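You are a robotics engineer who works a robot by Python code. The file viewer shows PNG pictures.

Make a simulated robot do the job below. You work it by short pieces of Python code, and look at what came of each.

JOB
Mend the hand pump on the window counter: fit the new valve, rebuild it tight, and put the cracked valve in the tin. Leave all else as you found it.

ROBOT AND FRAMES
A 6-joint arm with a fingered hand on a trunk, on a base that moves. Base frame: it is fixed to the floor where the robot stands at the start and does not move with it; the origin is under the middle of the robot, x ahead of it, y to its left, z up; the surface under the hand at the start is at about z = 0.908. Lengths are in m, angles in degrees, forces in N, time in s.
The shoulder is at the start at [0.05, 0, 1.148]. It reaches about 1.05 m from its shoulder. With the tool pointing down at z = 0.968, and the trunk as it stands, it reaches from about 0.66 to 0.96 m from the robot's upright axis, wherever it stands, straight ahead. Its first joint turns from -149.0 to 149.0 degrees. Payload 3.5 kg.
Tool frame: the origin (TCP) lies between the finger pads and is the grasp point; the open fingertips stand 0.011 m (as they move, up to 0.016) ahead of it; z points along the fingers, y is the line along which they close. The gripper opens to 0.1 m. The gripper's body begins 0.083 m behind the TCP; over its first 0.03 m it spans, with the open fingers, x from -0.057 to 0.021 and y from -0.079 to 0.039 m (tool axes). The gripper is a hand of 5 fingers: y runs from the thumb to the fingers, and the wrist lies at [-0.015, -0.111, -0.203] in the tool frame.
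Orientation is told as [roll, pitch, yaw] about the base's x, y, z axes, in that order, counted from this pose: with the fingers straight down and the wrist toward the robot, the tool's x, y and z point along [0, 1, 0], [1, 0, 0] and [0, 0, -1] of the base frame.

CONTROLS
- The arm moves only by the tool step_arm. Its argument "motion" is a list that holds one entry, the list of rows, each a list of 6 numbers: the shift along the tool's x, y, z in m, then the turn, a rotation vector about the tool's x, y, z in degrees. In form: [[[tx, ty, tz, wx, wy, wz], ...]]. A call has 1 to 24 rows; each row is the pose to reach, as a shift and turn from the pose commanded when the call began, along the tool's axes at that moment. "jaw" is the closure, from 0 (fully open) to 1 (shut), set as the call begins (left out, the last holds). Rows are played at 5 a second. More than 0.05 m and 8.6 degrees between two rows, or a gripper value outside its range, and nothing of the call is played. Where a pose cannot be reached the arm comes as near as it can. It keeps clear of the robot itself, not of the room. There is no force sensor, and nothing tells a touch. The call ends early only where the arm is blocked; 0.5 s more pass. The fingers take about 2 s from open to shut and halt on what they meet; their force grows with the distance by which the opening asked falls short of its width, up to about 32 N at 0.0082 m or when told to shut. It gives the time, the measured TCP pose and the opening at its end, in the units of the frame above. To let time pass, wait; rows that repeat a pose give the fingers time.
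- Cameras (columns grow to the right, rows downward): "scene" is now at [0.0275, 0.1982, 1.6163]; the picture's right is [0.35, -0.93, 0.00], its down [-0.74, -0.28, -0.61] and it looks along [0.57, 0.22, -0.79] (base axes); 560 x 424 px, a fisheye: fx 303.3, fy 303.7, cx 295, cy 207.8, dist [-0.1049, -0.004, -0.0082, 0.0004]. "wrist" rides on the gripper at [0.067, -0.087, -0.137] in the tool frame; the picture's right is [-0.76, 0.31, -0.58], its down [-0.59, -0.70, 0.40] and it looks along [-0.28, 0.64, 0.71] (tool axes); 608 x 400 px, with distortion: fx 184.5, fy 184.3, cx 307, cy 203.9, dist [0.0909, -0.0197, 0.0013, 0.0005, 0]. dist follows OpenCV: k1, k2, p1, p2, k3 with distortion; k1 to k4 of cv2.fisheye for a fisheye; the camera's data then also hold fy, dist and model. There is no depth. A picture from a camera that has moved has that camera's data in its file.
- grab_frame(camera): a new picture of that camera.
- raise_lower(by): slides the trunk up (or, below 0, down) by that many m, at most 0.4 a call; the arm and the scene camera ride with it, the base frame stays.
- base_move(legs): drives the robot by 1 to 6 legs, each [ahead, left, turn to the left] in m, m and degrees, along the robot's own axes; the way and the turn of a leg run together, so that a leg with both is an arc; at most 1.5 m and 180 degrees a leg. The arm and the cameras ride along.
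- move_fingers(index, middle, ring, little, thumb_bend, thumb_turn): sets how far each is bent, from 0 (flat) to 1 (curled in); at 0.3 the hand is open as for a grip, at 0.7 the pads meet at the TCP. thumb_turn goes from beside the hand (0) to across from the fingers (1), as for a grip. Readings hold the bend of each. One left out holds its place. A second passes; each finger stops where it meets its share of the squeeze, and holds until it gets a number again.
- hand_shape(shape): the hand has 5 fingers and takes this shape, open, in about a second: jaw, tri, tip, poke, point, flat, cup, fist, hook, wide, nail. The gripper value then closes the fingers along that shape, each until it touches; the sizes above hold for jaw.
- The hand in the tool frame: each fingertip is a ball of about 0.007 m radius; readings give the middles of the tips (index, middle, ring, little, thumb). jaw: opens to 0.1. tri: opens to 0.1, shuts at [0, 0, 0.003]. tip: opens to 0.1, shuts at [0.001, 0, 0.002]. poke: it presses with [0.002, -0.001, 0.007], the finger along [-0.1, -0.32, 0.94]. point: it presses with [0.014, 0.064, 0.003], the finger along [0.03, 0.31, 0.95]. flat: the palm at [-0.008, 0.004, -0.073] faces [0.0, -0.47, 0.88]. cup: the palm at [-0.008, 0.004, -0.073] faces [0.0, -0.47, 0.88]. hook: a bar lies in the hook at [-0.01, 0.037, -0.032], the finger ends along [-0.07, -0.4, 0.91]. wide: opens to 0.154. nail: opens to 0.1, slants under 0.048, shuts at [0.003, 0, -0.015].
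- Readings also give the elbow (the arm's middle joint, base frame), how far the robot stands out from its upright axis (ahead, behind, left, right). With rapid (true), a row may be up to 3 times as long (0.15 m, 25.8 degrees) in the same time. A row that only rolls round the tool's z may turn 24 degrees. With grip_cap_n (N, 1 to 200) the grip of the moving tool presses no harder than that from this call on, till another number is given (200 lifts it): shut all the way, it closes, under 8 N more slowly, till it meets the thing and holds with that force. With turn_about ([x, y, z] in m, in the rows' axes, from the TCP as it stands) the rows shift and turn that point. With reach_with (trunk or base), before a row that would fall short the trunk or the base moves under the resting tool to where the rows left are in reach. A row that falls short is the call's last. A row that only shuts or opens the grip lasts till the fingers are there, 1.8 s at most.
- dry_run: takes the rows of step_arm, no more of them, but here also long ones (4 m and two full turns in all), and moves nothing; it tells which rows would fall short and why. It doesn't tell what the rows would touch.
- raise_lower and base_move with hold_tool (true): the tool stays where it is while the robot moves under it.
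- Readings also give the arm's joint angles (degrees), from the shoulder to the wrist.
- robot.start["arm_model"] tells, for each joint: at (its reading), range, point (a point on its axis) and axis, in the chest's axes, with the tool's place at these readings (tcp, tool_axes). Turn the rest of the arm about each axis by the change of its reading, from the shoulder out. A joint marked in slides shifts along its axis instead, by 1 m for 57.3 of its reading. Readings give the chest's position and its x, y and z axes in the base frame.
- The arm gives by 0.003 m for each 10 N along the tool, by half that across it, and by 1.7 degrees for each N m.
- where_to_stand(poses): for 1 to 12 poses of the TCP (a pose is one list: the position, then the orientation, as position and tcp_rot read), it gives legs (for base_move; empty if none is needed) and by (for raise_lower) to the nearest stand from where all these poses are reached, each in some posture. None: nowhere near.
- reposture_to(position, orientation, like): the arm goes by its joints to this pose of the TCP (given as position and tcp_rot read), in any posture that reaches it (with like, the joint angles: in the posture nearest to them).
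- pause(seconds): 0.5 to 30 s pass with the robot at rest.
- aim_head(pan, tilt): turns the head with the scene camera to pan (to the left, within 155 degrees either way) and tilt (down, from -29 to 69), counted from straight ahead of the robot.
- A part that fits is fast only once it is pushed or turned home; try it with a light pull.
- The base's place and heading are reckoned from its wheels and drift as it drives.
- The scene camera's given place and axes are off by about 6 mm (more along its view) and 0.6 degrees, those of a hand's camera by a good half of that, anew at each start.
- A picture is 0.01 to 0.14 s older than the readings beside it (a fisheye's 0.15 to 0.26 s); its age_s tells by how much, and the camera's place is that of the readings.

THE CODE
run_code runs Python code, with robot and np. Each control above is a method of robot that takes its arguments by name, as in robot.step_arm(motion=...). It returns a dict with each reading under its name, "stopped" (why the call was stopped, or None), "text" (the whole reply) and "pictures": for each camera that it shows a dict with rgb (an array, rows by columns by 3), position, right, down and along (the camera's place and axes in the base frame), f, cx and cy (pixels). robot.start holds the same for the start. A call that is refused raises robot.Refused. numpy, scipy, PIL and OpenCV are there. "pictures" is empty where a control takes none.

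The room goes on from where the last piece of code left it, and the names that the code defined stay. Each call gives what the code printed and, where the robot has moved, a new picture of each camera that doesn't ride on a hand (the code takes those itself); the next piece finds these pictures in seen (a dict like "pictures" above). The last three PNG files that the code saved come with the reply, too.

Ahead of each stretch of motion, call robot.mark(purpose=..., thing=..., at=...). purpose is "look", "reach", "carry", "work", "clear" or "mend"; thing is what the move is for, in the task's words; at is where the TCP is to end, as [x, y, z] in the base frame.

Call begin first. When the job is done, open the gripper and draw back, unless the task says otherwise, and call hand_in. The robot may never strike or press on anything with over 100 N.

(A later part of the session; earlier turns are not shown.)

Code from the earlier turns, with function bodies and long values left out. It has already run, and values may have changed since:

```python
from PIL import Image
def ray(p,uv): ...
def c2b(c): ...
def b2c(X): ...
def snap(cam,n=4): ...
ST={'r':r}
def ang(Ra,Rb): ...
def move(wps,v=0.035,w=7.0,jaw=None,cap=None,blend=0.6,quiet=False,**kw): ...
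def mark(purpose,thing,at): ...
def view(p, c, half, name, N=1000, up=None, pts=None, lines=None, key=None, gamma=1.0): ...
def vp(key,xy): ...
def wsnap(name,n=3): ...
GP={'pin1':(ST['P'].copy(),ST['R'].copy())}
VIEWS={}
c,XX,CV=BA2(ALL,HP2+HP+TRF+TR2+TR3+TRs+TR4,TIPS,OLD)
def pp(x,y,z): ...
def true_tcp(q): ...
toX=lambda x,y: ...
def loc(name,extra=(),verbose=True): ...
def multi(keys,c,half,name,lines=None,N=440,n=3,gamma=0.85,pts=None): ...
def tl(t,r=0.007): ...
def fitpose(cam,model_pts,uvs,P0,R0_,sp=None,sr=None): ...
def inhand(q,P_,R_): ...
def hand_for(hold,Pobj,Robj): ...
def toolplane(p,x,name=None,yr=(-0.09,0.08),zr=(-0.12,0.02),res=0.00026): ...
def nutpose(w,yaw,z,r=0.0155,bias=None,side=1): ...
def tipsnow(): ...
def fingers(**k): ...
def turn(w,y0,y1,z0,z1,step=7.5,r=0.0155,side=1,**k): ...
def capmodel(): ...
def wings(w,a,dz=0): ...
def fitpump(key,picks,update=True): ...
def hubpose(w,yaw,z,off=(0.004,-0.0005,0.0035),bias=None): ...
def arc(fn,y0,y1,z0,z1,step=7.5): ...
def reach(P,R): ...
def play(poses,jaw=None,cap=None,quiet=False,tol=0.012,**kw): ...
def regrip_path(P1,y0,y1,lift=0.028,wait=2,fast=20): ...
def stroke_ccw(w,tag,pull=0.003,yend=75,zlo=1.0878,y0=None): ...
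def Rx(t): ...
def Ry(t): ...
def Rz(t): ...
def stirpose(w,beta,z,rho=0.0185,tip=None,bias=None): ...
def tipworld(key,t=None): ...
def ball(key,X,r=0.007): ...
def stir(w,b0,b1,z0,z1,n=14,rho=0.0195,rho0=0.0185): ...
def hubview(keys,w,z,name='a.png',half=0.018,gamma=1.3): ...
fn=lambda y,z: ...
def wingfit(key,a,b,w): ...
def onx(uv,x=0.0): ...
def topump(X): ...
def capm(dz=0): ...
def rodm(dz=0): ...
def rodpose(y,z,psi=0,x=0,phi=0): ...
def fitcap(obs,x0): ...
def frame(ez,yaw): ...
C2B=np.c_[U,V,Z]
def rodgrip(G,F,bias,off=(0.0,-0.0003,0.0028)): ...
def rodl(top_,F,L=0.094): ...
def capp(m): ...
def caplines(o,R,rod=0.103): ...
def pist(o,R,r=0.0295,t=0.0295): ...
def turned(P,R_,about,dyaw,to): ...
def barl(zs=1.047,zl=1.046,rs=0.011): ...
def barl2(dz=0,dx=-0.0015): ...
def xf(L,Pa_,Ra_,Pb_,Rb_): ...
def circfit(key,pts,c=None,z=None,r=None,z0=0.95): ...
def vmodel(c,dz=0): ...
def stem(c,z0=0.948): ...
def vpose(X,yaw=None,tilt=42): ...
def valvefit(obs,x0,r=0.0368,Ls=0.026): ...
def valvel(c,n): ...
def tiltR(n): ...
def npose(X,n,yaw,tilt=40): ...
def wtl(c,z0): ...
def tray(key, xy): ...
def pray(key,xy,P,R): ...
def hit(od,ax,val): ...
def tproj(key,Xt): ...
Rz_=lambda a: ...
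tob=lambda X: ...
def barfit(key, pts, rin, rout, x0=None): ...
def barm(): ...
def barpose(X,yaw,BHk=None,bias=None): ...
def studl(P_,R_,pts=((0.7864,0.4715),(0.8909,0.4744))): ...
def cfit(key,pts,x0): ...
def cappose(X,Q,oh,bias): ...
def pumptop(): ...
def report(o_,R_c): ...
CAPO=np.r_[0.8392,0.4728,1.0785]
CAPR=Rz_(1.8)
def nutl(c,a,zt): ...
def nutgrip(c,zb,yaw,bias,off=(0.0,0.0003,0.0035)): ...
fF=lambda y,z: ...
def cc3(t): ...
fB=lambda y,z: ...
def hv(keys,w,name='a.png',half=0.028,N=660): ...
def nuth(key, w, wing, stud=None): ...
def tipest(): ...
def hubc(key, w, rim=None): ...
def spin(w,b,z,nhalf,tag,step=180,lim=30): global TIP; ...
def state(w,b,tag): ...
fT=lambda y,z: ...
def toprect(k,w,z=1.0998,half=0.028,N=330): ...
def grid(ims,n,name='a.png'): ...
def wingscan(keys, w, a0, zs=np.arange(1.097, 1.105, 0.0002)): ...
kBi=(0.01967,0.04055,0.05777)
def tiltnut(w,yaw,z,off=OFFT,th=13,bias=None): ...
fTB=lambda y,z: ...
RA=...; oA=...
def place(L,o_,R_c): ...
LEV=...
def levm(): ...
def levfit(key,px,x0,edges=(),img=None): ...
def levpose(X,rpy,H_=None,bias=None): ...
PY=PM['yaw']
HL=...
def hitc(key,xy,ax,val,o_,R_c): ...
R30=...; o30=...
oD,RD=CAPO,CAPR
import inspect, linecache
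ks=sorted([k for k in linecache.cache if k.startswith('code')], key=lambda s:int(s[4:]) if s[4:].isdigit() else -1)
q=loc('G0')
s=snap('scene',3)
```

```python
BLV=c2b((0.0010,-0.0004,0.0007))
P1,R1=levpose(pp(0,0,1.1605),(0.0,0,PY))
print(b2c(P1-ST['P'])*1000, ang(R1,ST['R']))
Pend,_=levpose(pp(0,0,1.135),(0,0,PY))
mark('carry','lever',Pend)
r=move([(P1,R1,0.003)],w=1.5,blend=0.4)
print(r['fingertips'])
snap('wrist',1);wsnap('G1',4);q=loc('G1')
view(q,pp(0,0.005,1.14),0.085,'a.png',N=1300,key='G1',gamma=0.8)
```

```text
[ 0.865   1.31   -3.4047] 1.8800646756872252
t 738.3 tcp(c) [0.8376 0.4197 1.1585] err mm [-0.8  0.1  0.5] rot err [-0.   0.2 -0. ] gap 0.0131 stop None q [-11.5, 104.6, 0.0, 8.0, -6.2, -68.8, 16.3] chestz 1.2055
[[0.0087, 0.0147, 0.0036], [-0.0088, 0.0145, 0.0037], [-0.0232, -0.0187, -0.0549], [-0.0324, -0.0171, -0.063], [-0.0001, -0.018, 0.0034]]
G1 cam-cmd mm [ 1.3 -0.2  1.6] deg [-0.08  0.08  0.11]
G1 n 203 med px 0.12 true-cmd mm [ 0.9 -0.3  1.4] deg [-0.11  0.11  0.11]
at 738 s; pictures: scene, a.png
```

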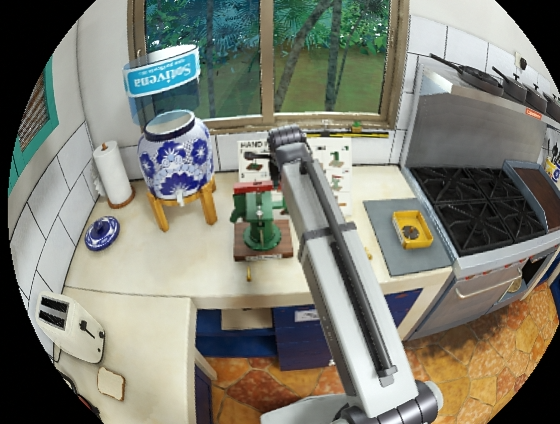

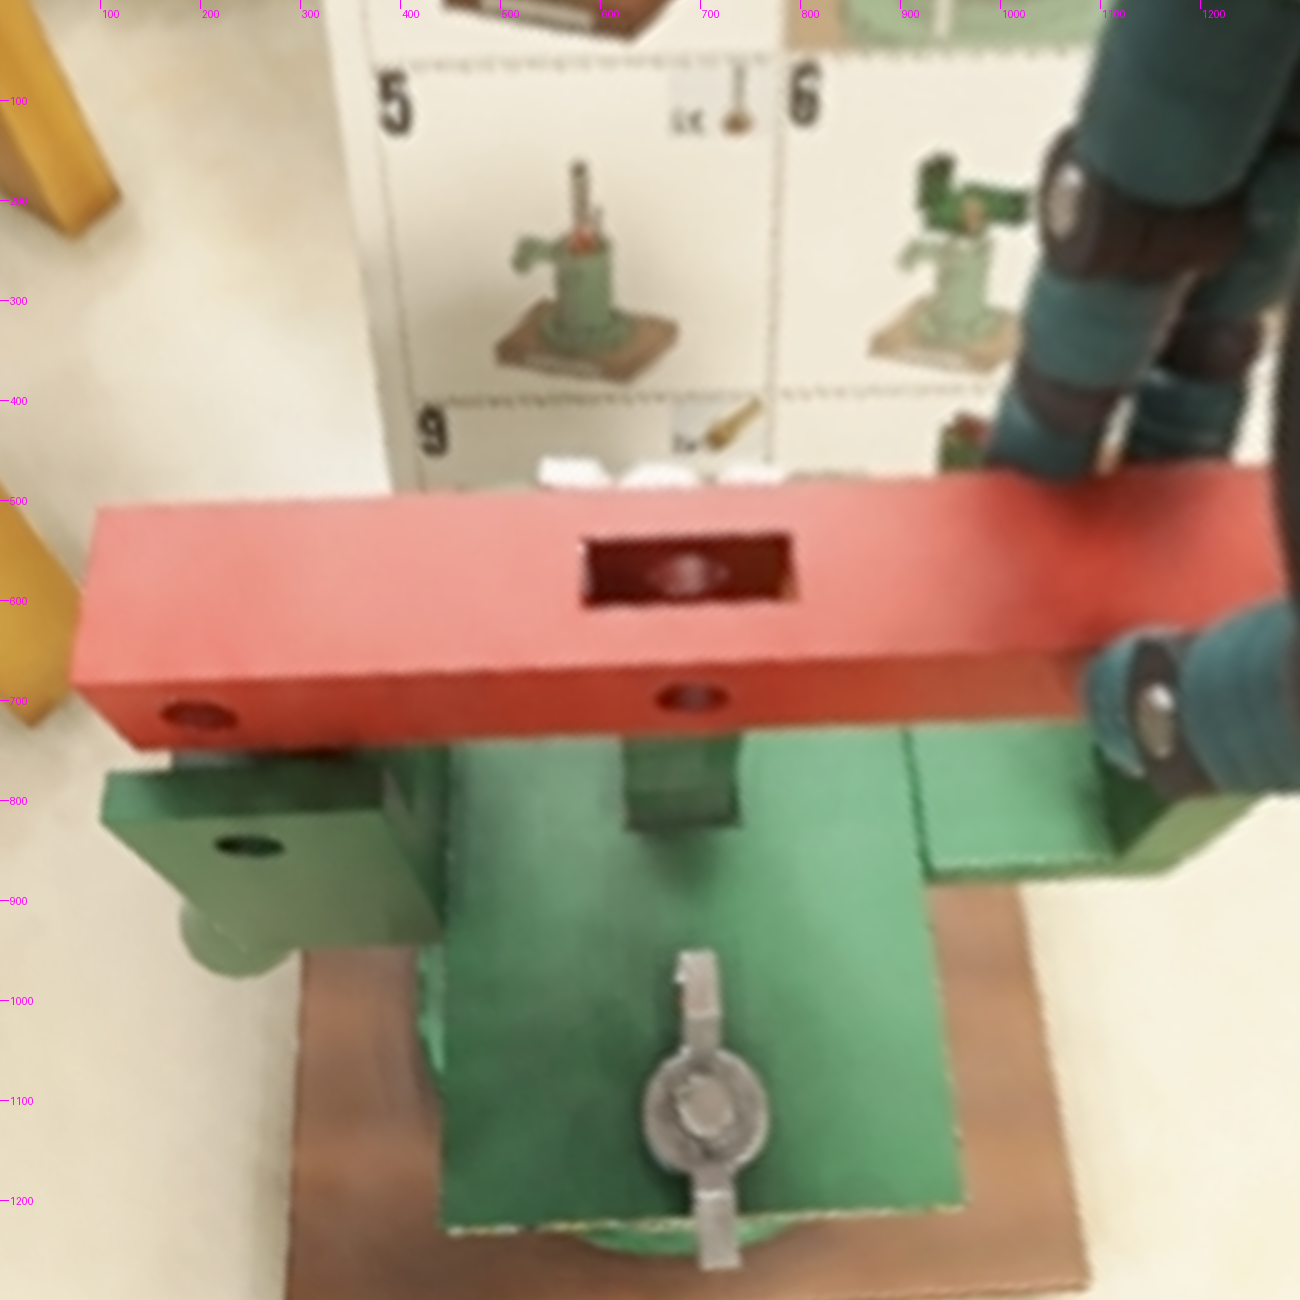

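```python
oL,RL,HL1=levfit('G1',dict(LB=(99,508),LF=(72,685),LFb=(135,752),hp=(200,715),hr=(691,697),sLB=(583,539),sRB=(792,531),sLF=(588,607),sRF=(800,600)),[*pp(0,0,1.161),0,0,0],edges=[((0.0114,0),(500,492)),((0.0114,0),(900,478)),((0.0114,0),(1230,466)),((-0.0114,-0.022),(550,739)),((-0.0114,-0.022),(950,724)),((-0.0114,0),(550,668)),((-0.0114,0),(1050,651))])
print(HL1[0],HL[0])
oC,RC=fitcap([('G1',n,xy) for n,xy in [('FL',(444,1233)),('FR',(966,1211)),('kFo',(102,820)),('kFi',(382,810)),((-0.0197,0.0405,-0.0107),(443,942))]],[*oA,0,0,PY])
print(topump(oC))
view(q,pp(0,0.03,1.14),0.05,'a.png',N=1200,key='G1z',gamma=0.7,lines=place(levm(),oL,RL)+caplines(oA,RA,0.054))
view(q,pp(0,0.03,1.14),0.05,'b.png',N=1200,key='G1z',gamma=0.7)
```

```text
o [0.8374 0.4716 1.1616] pump [-0.0004  0.0003  1.1616] rpy [-0.61 -0.56 -1.14] rms 0.3 sd [0.23 0.09 0.43 0.35 0.37 0.2 ]
[ 0.0521 -0.0055  0.0011] [ 0.0519 -0.0053  0.0016]
o [0.8373 0.471  1.0788] pump [-0.0004 -0.0004  1.0788] rpy [ 0.9  0.4 -0.8] res [-0.6, -0.5, 0.1, -0.4, -0.3, -0.1, 0.4, 0.3, 0.6, 0.9]
[-0.0004 -0.0004  1.0788]
at 738 s; pictures: a.png, b.png
```

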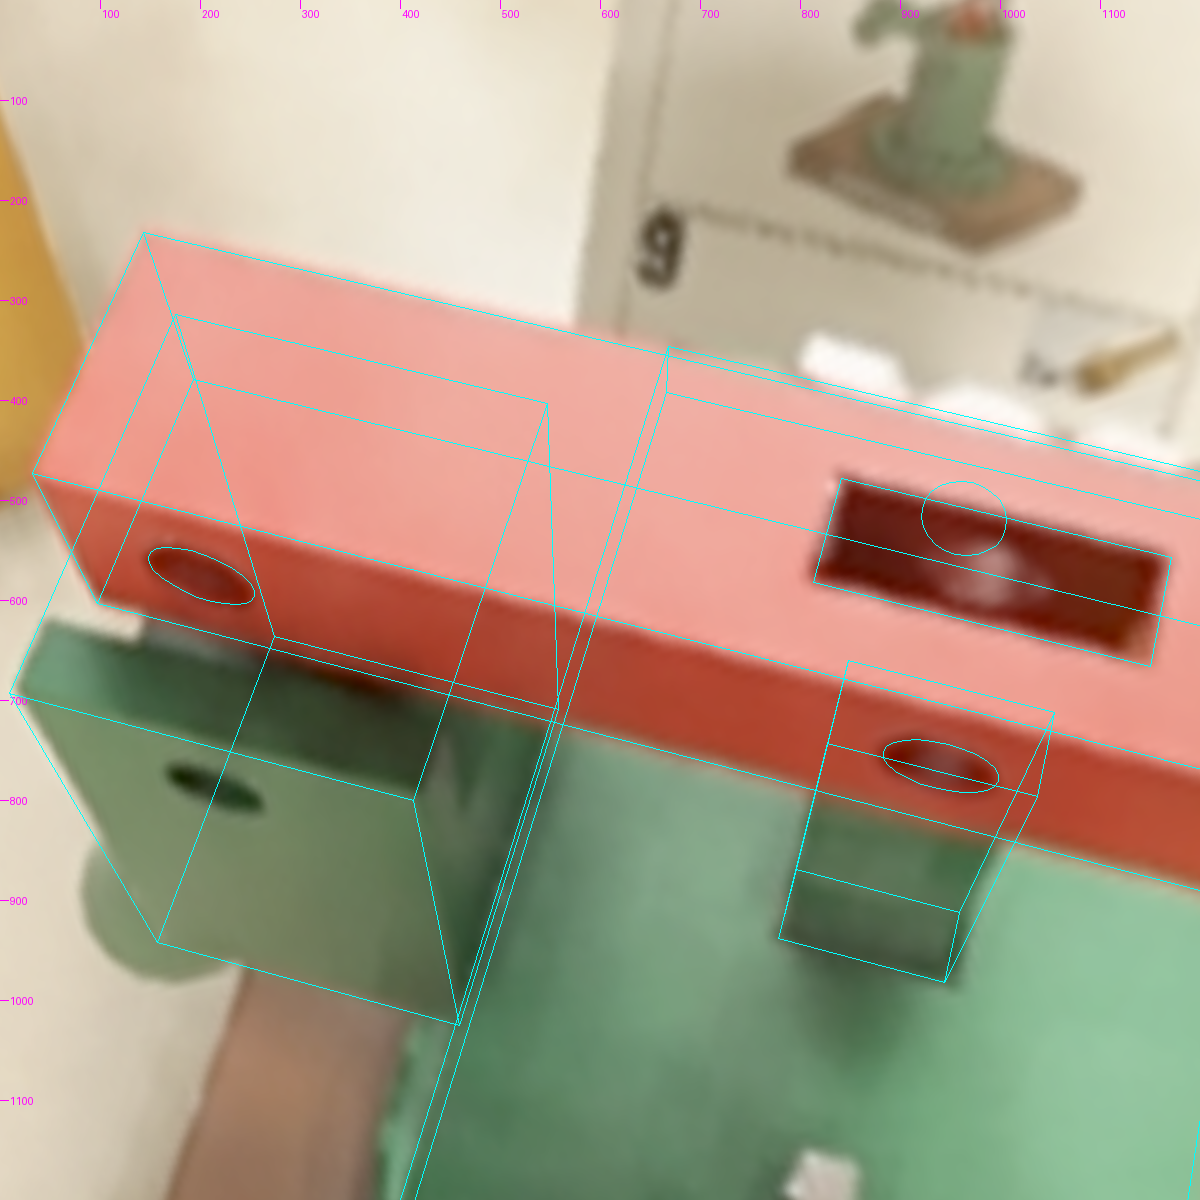

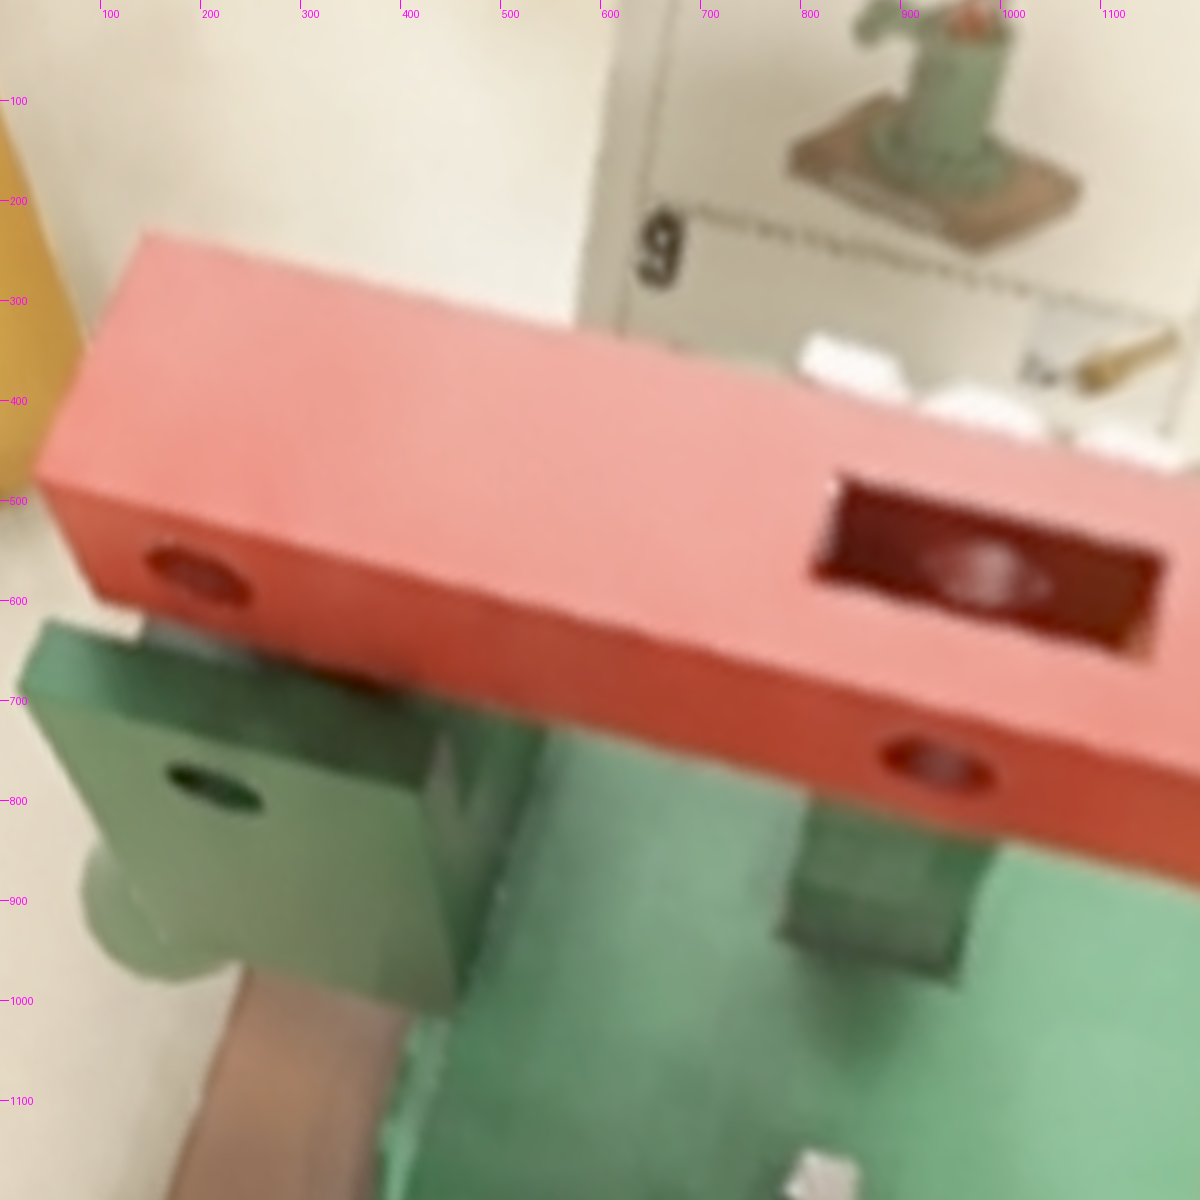

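```python
HL=HL1
r=move([(ST['P']+c2b((0.0002,0,-0.012)),ST['R'],0.002)],blend=0.4)
print(r['fingertips'])
snap('wrist',1);wsnap('G2',4);q=loc('G2')
P_,R_=true_tcp(q);oP=b2c(P_+R_@HL[0]);RP=C2B.T@R_@HL[1];print(topump(oP))
view(q,pp(0,0.005,1.14),0.085,'a.png',N=1300,key='G2',gamma=0.8,lines=place(levm(),oP,RP))
```

```text
t 740.1 tcp(c) [0.8383 0.4199 1.1467] err mm [-0.3  0.3  0.7] rot err [0.1 0.2 0.2] gap 0.0131 stop None q [-11.5, 103.5, 0.0, 7.8, -6.3, -67.6, 16.4] chestz 1.2056
[[0.0087, 0.0147, 0.0036], [-0.0088, 0.0145, 0.0037], [-0.0232, -0.0187, -0.0549], [-0.0324, -0.0171, -0.063], [-0.0001, -0.018, 0.0034]]
G2 cam-cmd mm [0.1 0.8 0.7] deg [-0.09  0.14  0.19]
G2 n 203 med px 0.1 true-cmd mm [ 0.7 -0.4  1.4] deg [-0.17  0.11  0.14]
[-0.0004  0.0002  1.1495]
at 741 s; pictures: scene, a.png
```

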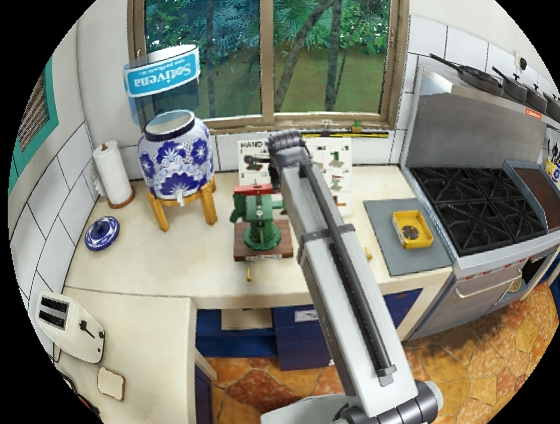

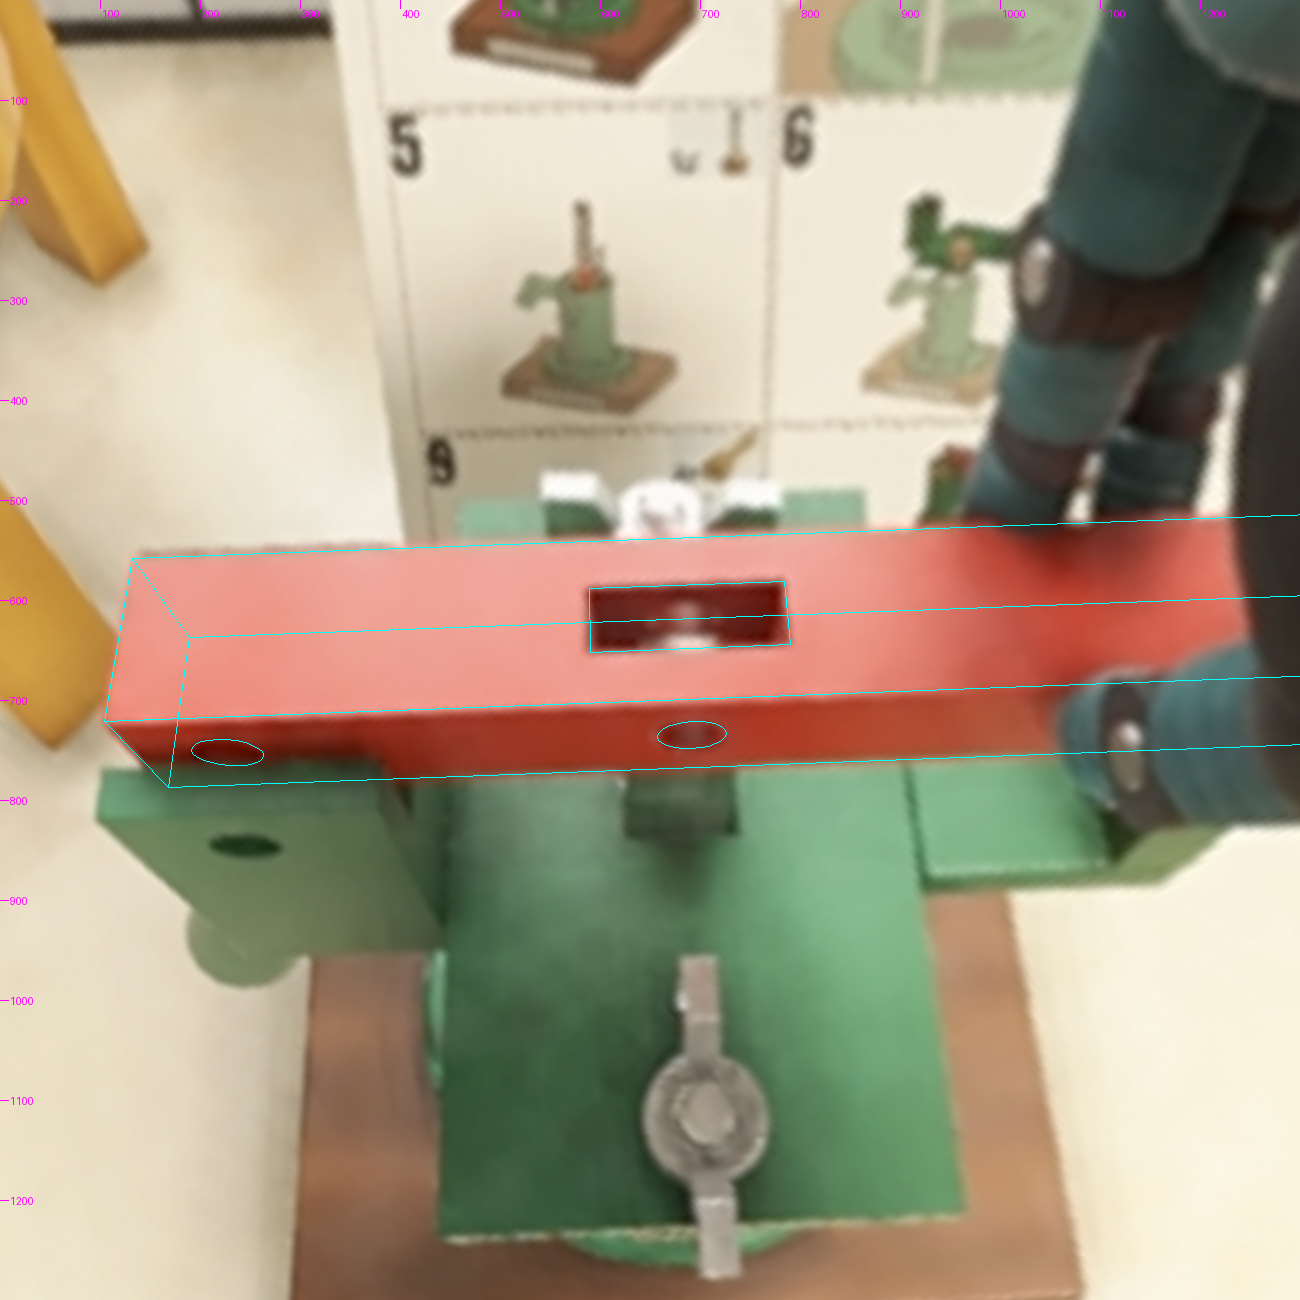

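```python
r=move([(ST['P']+c2b((0.0002,0.0002,-0.014)),ST['R'],0.0025)],blend=0.4)
print(r['fingertips'])
snap('wrist',1);wsnap('G3',4);q=loc('G3')
P_,R_=true_tcp(q);oP=b2c(P_+R_@HL[0]);RP=C2B.T@R_@HL[1];print(topump(oP))
view(q,pp(0,0.005,1.13),0.085,'a.png',N=1300,key='G3',gamma=0.8,lines=place(levm(),oP,RP))
view(q,pp(0,0.03,1.13),0.05,'b.png',N=1200,key='G3z',gamma=0.7)
```

```text
t 742.6 tcp(c) [0.8396 0.4203 1.1337] err mm [0.8 0.4 1.7] rot err [0.1 0.2 0.2] gap 0.0132 stop None q [-11.6, 102.3, 0.0, 7.7, -6.3, -66.3, 16.5] chestz 1.2056
[[0.0087, 0.0147, 0.0036], [-0.0098, 0.0153, 0.0045], [-0.0232, -0.0187, -0.0549], [-0.0324, -0.0171, -0.063], [-0.0001, -0.018, 0.0034]]
G3 cam-cmd mm [1.8 0.5 1.5] deg [-0.01  0.02  0.25]
G3 n 197 med px 0.11 true-cmd mm [ 1.5 -0.1  1.5] deg [-0.07  0.03  0.23]
[0.0005 0.0006 1.1358]
at 743 s; pictures: scene, a.png, b.png
```

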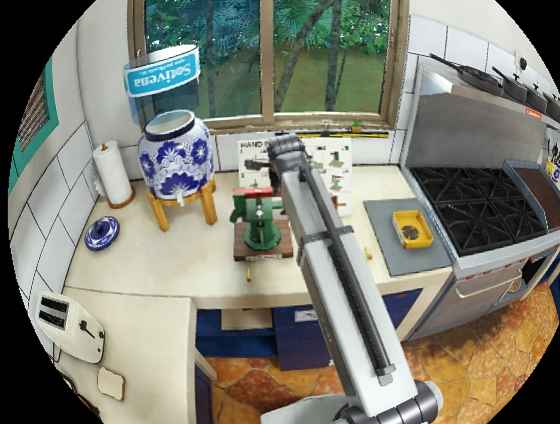

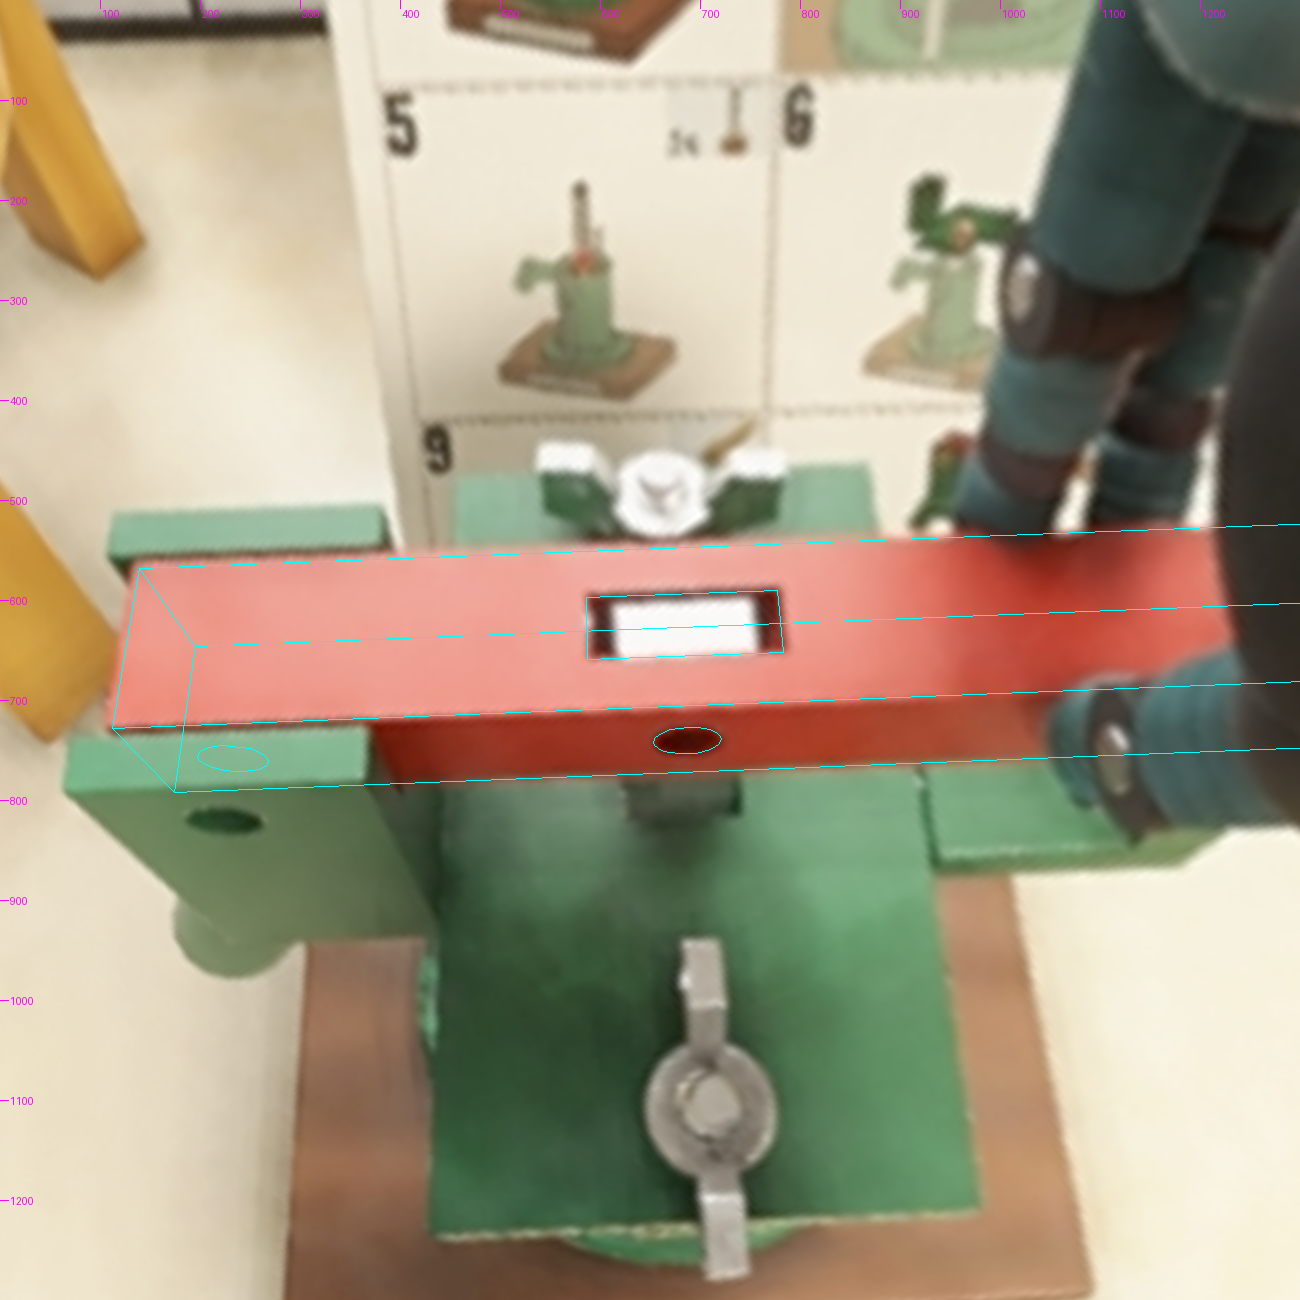

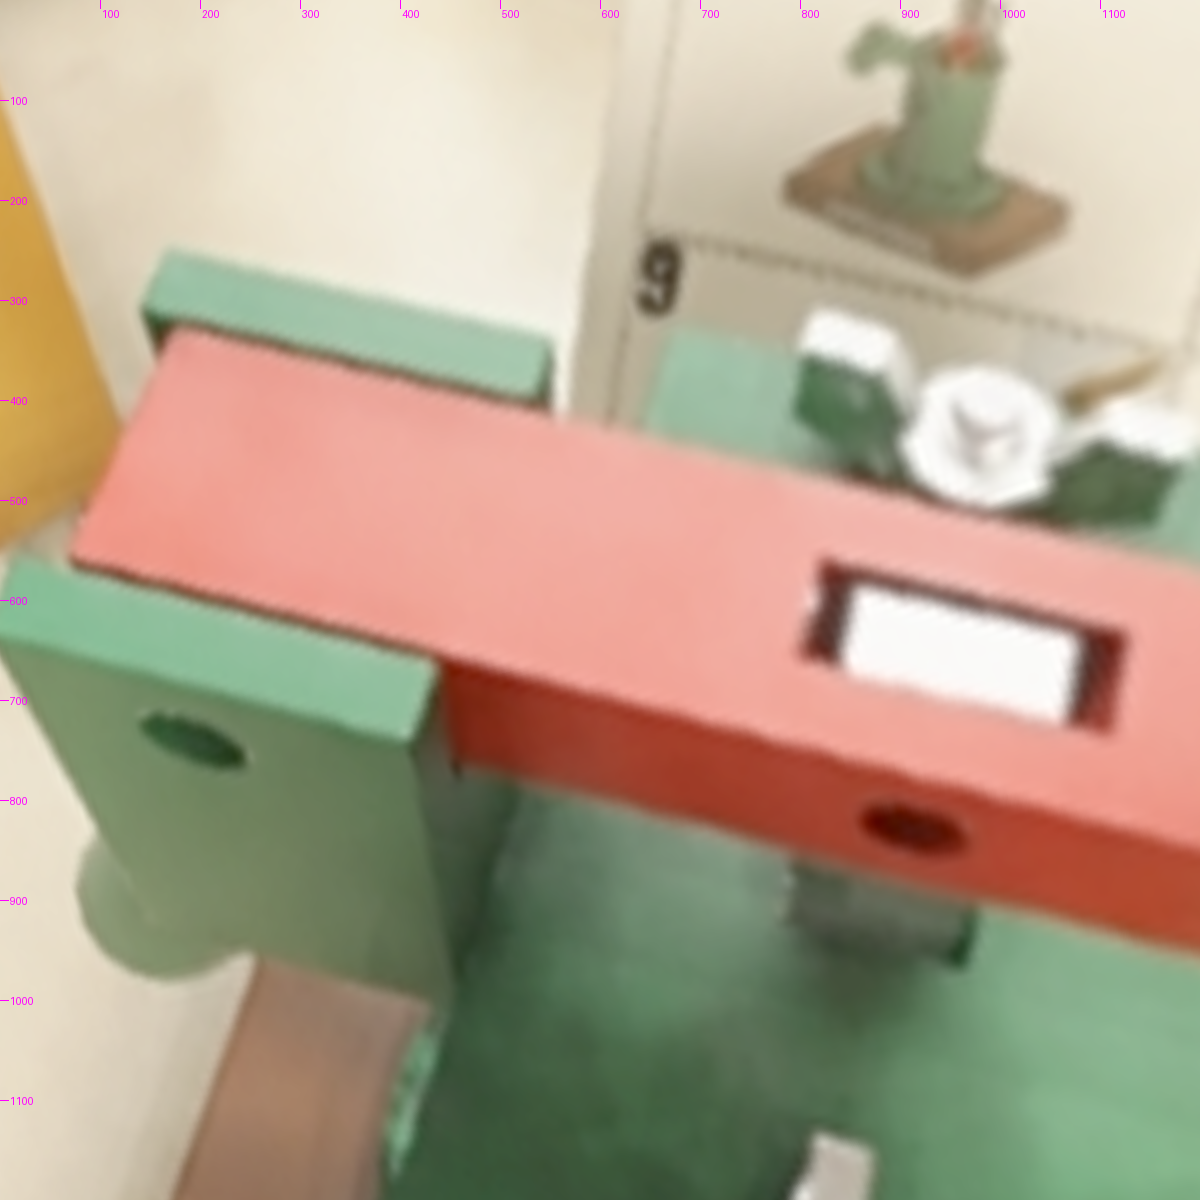

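```python
oL,RL,HL3=levfit('G3',dict(LB=(136,562),LF=(106,726),hr=(688,740),sLB=(586,595),sRB=(778,588),sLF=(590,659),sRF=(785,651)),[*pp(0,0,1.136),0,0,0],edges=[((0.0114,0),(500,549)),((0.0114,0),(900,536)),((0.0114,0),(1190,526)),((-0.0114,-0.022),(550,777)),((-0.0114,-0.022),(880,765)),((-0.0114,0),(550,713)),((-0.0114,0),(1000,697))])
oC,RC=fitcap([('G3',n,xy) for n,xy in [('FL',(431,1240)),('FR',(983,1214)),('kFo',(66,792)),('kFi',(366,780)),('kBo',(113,514)),(kBi,(380,505)),('BL',(455,478)),('BR',(870,463))]],[*oA,0,0,PY])
print('fork hole',topump(hitc('G3',(225,821),0,-0.0197,oA,RA)@RA.T+oA), 'lever hole', topump(oL+RL@np.array(LEV['hp'])))
print(list(VIEWS.keys()))
print({k:v for k,v in GP.items() if 'pin' in k or 'lev' in k})
```

```text
o [0.8371 0.472  1.1381] pump [-0.0006  0.0007  1.1381] rpy [-1.18 -1.73 -1.69] rms 0.2 sd [0.28 0.1  0.5  0.48 0.47 0.26]
o [0.8374 0.4708 1.0788] pump [-0.0003 -0.0005  1.0788] rpy [ 0.6  0.2 -0.7] res [0.1, -0.4, 0.5, -0.3, -0.9, -0.4, -0.1, 0.2, 0.3, 0.1, 0.7, 0.5, 0.0, 0.3, -0.4, 0.5]
fork hole [-0.0197  0.0592  1.126 ] lever hole [-0.0107  0.0598  1.1256]
['G1', 'G2', 'G3', 'G4', 'G5', 'G6', 'G7', 'G8', 'G9', 'G10', 'G11', 'G12', 'L1', 'L2', 'L3', 'L4', 'L5', 'L6', 'L7', 'L8', 'N1', 'N2', 'N3', 'N4', 'N5', 'N6', 'N7', 'N8', 'N9', 'N10', 'N11', 'N12', 'N13', 'N14', 'N15', 'N16', 'N17', 'N18', 'N19', 'N20', 'N21', 'N22', 'N23a', 'N23b', 'N24a', 'N24b', 'N25', 'N26a', 'N26b', 'N27a', 'N27b', 'S1', 'S2', 'S3', 'S4', 'S5', 'S6', 'S7', 'S8', 'S9', 'S10', 'S11', 'S12', 'S13', 'S14', 'S15', 'S16', 'S17', 'S18', 'S19', 'S20', 'S21', 'S22', 'S23', 'S24', 'S25', 'S26', 'S27', 'S28', 'S29', 'S30', 'S31', 'S32', 'S33', 'C1', 'C2', 'C3', 'C4', 'C5', 'C6', 'C7', 'C8', 'C9', 'C10', 'C11', 'C12', 'C13', 'C14', 'C15', 'C16', 'C17', 'C18',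 'C19', 'C20', 'C21', 'C22', 'C23', 'C24', 'C25', 'C26', 'C27', 'C28', 'C29', 'C30', 'B1', 'B2', 'B3', 'B4', 'B5', 'B6', 'B7', 'V1', 'V2', 'V3', 'V4', 'V5', 'V6', 'V7', 'V8', 'V9', 'V10', 'V11', 'V12', 'V13', 'V14', 'V15', 'V16', 'V17', 'V20', 'V21', 'V22', 'V23', 'V24', 'V25', 'V26', 'V27', 'V28', 'V29', 'V30', 'V31', 'V32', 'B8', 'B9', 'B10', 'B11', 'B12', 'B13', 'B14', 'B15', 'B16', 'B17', 'D1', 'D2', 'D3', 'D4', 'D5', 'D6', 'D7', 'D8', 'D9', 'D10', 'E1', 'E2', 'E3', 'E4', 'E5', 'E6', 'E7', 'E8', 'E9', 'E10', 'E11', 'E12', 'E13', 'E14', 'E15', 'E16', 'E17', 'E18', 'E19', 'E20', 'E21', 'E22', 'E23', 'E24', 'E25', 'E26', 'E27', 'E28', 'E29', 'E30', 'E31', 'E32', 'E33', 'E34', 'E35', 'E36', 'E37', 'E38', 'E39', 'E40', 'E41', 'E42', 'E43', 'F1', 'F2', 'F3', 'G0']
{'pin1': (array([0.6278, 0.6964, 1.1289]), array([[-0.7817, -0.299 ,  0.5473],
       [-0.245 ,  0.9542,  0.1715],
       [-0.5736, -0.    , -0.8192]])), 'pin2': (array([0.6095, 0.754 , 1.1065]), array([[ 0.8967,  0.299 ,  0.3264],
       [ 0.281 , -0.9542,  0.1023],
       [ 0.342 , -0.    , -0.9397]])), 'lever': (array([0.6607, 0.6662, 1.1242]), array([[-0.2849,  0.9586,  0.    ],
       [ 0.9586,  0.2849, -0.    ],
       [-0.    ,  0.    , -1.    ]]))}
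at 743 s; pictures: none, as the robot has not moved
```

```python
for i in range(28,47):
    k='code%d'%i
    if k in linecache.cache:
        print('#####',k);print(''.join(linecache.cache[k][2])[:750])
for k in ('L1','L2','L3'):
    if k not in CV: loc(k)
    print(k,b2c(VIEWS[k]['cmd'][0]))
view(CV['L2'],np.array([0.8307,0.4757+0.005,1.13]),0.085,'a.png',N=1300,key='L2x',gamma=0.8)
```

```text
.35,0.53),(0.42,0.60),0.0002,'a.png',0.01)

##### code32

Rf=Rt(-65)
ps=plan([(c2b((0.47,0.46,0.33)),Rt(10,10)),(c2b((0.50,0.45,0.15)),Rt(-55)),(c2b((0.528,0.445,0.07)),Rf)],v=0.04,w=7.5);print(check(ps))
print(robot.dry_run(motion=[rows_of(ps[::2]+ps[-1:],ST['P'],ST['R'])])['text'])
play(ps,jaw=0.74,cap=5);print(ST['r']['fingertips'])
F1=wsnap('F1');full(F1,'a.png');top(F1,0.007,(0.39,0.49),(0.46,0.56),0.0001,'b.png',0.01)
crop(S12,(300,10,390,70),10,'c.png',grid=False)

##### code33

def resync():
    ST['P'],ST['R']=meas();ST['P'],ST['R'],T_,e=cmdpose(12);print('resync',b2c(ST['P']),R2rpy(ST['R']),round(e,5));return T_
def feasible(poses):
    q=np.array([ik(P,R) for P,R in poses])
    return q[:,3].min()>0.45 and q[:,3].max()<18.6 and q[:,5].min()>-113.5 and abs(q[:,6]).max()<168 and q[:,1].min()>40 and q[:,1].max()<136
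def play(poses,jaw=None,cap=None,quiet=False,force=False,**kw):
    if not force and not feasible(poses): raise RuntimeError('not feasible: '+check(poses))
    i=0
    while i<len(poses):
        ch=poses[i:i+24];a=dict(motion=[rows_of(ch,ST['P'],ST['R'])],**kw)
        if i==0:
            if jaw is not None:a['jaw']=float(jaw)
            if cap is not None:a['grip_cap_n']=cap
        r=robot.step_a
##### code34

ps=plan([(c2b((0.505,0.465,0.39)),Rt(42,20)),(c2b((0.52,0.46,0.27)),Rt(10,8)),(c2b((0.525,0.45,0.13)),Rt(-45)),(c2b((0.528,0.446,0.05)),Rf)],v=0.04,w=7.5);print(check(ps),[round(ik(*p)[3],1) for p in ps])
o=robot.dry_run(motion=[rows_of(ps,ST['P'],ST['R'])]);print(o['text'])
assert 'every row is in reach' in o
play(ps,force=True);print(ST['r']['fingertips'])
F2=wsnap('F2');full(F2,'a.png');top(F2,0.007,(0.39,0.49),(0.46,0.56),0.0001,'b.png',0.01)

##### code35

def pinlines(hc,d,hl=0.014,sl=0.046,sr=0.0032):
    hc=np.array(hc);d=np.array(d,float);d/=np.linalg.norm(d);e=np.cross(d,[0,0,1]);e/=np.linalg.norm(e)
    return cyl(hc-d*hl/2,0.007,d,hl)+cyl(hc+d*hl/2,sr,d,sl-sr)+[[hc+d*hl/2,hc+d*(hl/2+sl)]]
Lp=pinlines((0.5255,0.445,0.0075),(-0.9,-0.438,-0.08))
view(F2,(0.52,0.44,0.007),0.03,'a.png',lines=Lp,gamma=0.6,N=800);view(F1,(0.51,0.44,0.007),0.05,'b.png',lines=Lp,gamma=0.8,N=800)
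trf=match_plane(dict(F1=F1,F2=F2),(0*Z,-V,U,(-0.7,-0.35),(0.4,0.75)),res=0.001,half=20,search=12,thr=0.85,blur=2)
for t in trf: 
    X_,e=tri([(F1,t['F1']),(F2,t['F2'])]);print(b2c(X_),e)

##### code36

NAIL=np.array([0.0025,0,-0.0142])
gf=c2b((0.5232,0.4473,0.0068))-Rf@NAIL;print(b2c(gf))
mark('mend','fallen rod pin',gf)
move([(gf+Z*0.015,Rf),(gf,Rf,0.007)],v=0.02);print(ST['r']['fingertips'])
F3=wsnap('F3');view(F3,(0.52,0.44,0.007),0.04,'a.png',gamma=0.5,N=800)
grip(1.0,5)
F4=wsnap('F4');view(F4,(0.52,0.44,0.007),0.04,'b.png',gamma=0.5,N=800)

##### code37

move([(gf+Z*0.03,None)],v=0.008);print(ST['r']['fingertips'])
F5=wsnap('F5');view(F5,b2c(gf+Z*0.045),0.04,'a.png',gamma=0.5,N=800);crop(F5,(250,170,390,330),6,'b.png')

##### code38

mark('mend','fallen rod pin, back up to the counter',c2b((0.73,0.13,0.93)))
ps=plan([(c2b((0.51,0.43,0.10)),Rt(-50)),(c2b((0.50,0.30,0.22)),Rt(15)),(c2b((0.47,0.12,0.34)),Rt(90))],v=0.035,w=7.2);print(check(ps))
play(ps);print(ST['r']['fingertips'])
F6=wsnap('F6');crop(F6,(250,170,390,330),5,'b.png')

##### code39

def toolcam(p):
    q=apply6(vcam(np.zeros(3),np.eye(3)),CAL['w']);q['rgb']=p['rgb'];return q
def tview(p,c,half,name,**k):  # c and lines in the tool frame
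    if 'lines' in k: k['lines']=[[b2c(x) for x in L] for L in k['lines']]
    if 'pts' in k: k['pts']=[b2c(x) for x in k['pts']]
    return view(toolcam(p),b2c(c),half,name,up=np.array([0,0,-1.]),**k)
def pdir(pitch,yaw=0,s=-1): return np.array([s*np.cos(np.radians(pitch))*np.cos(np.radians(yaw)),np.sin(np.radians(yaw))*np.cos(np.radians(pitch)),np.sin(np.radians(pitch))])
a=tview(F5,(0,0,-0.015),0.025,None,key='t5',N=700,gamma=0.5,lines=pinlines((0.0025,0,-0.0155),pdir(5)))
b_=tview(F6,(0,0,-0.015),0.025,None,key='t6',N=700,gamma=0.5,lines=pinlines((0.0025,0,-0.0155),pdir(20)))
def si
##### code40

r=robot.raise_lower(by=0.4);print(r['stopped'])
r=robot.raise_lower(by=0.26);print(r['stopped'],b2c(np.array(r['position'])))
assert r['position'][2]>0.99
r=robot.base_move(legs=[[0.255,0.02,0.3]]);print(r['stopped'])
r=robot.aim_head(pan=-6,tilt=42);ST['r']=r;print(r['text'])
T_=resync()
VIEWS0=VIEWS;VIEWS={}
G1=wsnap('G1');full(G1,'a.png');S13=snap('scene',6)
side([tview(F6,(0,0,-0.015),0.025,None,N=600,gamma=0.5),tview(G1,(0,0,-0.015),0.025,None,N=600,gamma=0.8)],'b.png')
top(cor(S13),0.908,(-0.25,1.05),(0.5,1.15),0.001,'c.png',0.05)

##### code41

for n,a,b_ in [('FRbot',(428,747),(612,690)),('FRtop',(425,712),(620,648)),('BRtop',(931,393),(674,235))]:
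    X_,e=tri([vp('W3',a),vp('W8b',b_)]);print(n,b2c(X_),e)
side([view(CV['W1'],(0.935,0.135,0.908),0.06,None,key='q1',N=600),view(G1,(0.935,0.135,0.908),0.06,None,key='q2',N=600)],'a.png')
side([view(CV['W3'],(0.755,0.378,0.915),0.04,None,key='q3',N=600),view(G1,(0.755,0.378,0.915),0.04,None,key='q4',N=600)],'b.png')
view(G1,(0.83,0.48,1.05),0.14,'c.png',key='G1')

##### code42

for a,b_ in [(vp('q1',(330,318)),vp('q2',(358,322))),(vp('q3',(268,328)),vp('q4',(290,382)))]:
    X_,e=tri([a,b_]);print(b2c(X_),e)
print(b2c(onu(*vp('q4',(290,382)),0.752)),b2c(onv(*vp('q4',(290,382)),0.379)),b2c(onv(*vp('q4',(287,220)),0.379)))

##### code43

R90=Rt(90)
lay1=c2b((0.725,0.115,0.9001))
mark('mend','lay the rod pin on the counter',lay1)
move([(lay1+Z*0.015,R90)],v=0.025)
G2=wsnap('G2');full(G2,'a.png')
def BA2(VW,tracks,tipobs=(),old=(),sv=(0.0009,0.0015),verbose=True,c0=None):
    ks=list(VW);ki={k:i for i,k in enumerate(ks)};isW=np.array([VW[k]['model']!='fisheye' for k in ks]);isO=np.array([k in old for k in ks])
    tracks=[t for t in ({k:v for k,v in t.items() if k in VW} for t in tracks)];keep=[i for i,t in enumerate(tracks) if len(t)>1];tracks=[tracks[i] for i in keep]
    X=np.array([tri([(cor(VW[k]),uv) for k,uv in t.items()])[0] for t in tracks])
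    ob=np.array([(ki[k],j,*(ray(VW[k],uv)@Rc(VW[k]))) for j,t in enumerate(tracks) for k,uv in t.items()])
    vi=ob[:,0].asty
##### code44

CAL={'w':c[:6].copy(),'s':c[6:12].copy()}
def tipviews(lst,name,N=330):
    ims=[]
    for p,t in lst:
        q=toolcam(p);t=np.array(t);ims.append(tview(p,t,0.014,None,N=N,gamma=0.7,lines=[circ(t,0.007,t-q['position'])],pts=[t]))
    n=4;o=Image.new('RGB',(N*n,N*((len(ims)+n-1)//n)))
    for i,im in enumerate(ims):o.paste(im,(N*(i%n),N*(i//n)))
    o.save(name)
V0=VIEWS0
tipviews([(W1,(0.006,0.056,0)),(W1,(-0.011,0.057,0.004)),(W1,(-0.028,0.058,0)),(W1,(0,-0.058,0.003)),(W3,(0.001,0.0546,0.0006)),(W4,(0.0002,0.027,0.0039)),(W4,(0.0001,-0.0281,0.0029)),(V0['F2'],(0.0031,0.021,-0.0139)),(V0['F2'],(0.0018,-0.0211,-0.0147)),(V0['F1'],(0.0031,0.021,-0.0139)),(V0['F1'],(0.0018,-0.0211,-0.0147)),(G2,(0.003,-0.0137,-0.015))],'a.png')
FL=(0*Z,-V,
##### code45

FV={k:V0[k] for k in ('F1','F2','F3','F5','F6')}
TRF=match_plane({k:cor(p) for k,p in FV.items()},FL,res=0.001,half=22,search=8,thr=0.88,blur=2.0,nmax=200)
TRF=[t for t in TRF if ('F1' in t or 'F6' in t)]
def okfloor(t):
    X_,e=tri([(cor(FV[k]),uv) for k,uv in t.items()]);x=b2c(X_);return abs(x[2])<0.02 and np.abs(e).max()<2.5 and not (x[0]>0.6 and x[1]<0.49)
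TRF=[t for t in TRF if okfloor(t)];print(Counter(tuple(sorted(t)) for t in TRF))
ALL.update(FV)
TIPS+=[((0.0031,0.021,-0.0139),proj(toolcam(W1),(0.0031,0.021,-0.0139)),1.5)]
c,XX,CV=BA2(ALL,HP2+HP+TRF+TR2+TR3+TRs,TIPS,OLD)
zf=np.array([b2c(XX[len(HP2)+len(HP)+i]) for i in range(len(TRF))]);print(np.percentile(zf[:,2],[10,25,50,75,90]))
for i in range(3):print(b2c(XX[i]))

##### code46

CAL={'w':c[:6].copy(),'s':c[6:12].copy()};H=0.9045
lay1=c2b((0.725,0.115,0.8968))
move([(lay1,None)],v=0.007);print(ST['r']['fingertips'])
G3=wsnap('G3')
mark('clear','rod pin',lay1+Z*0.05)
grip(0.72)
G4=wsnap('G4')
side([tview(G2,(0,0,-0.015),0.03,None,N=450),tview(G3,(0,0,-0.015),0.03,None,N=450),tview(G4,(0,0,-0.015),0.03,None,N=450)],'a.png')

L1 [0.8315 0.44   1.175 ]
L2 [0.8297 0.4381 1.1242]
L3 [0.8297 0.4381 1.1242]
at 743 s; pictures: a.png
```

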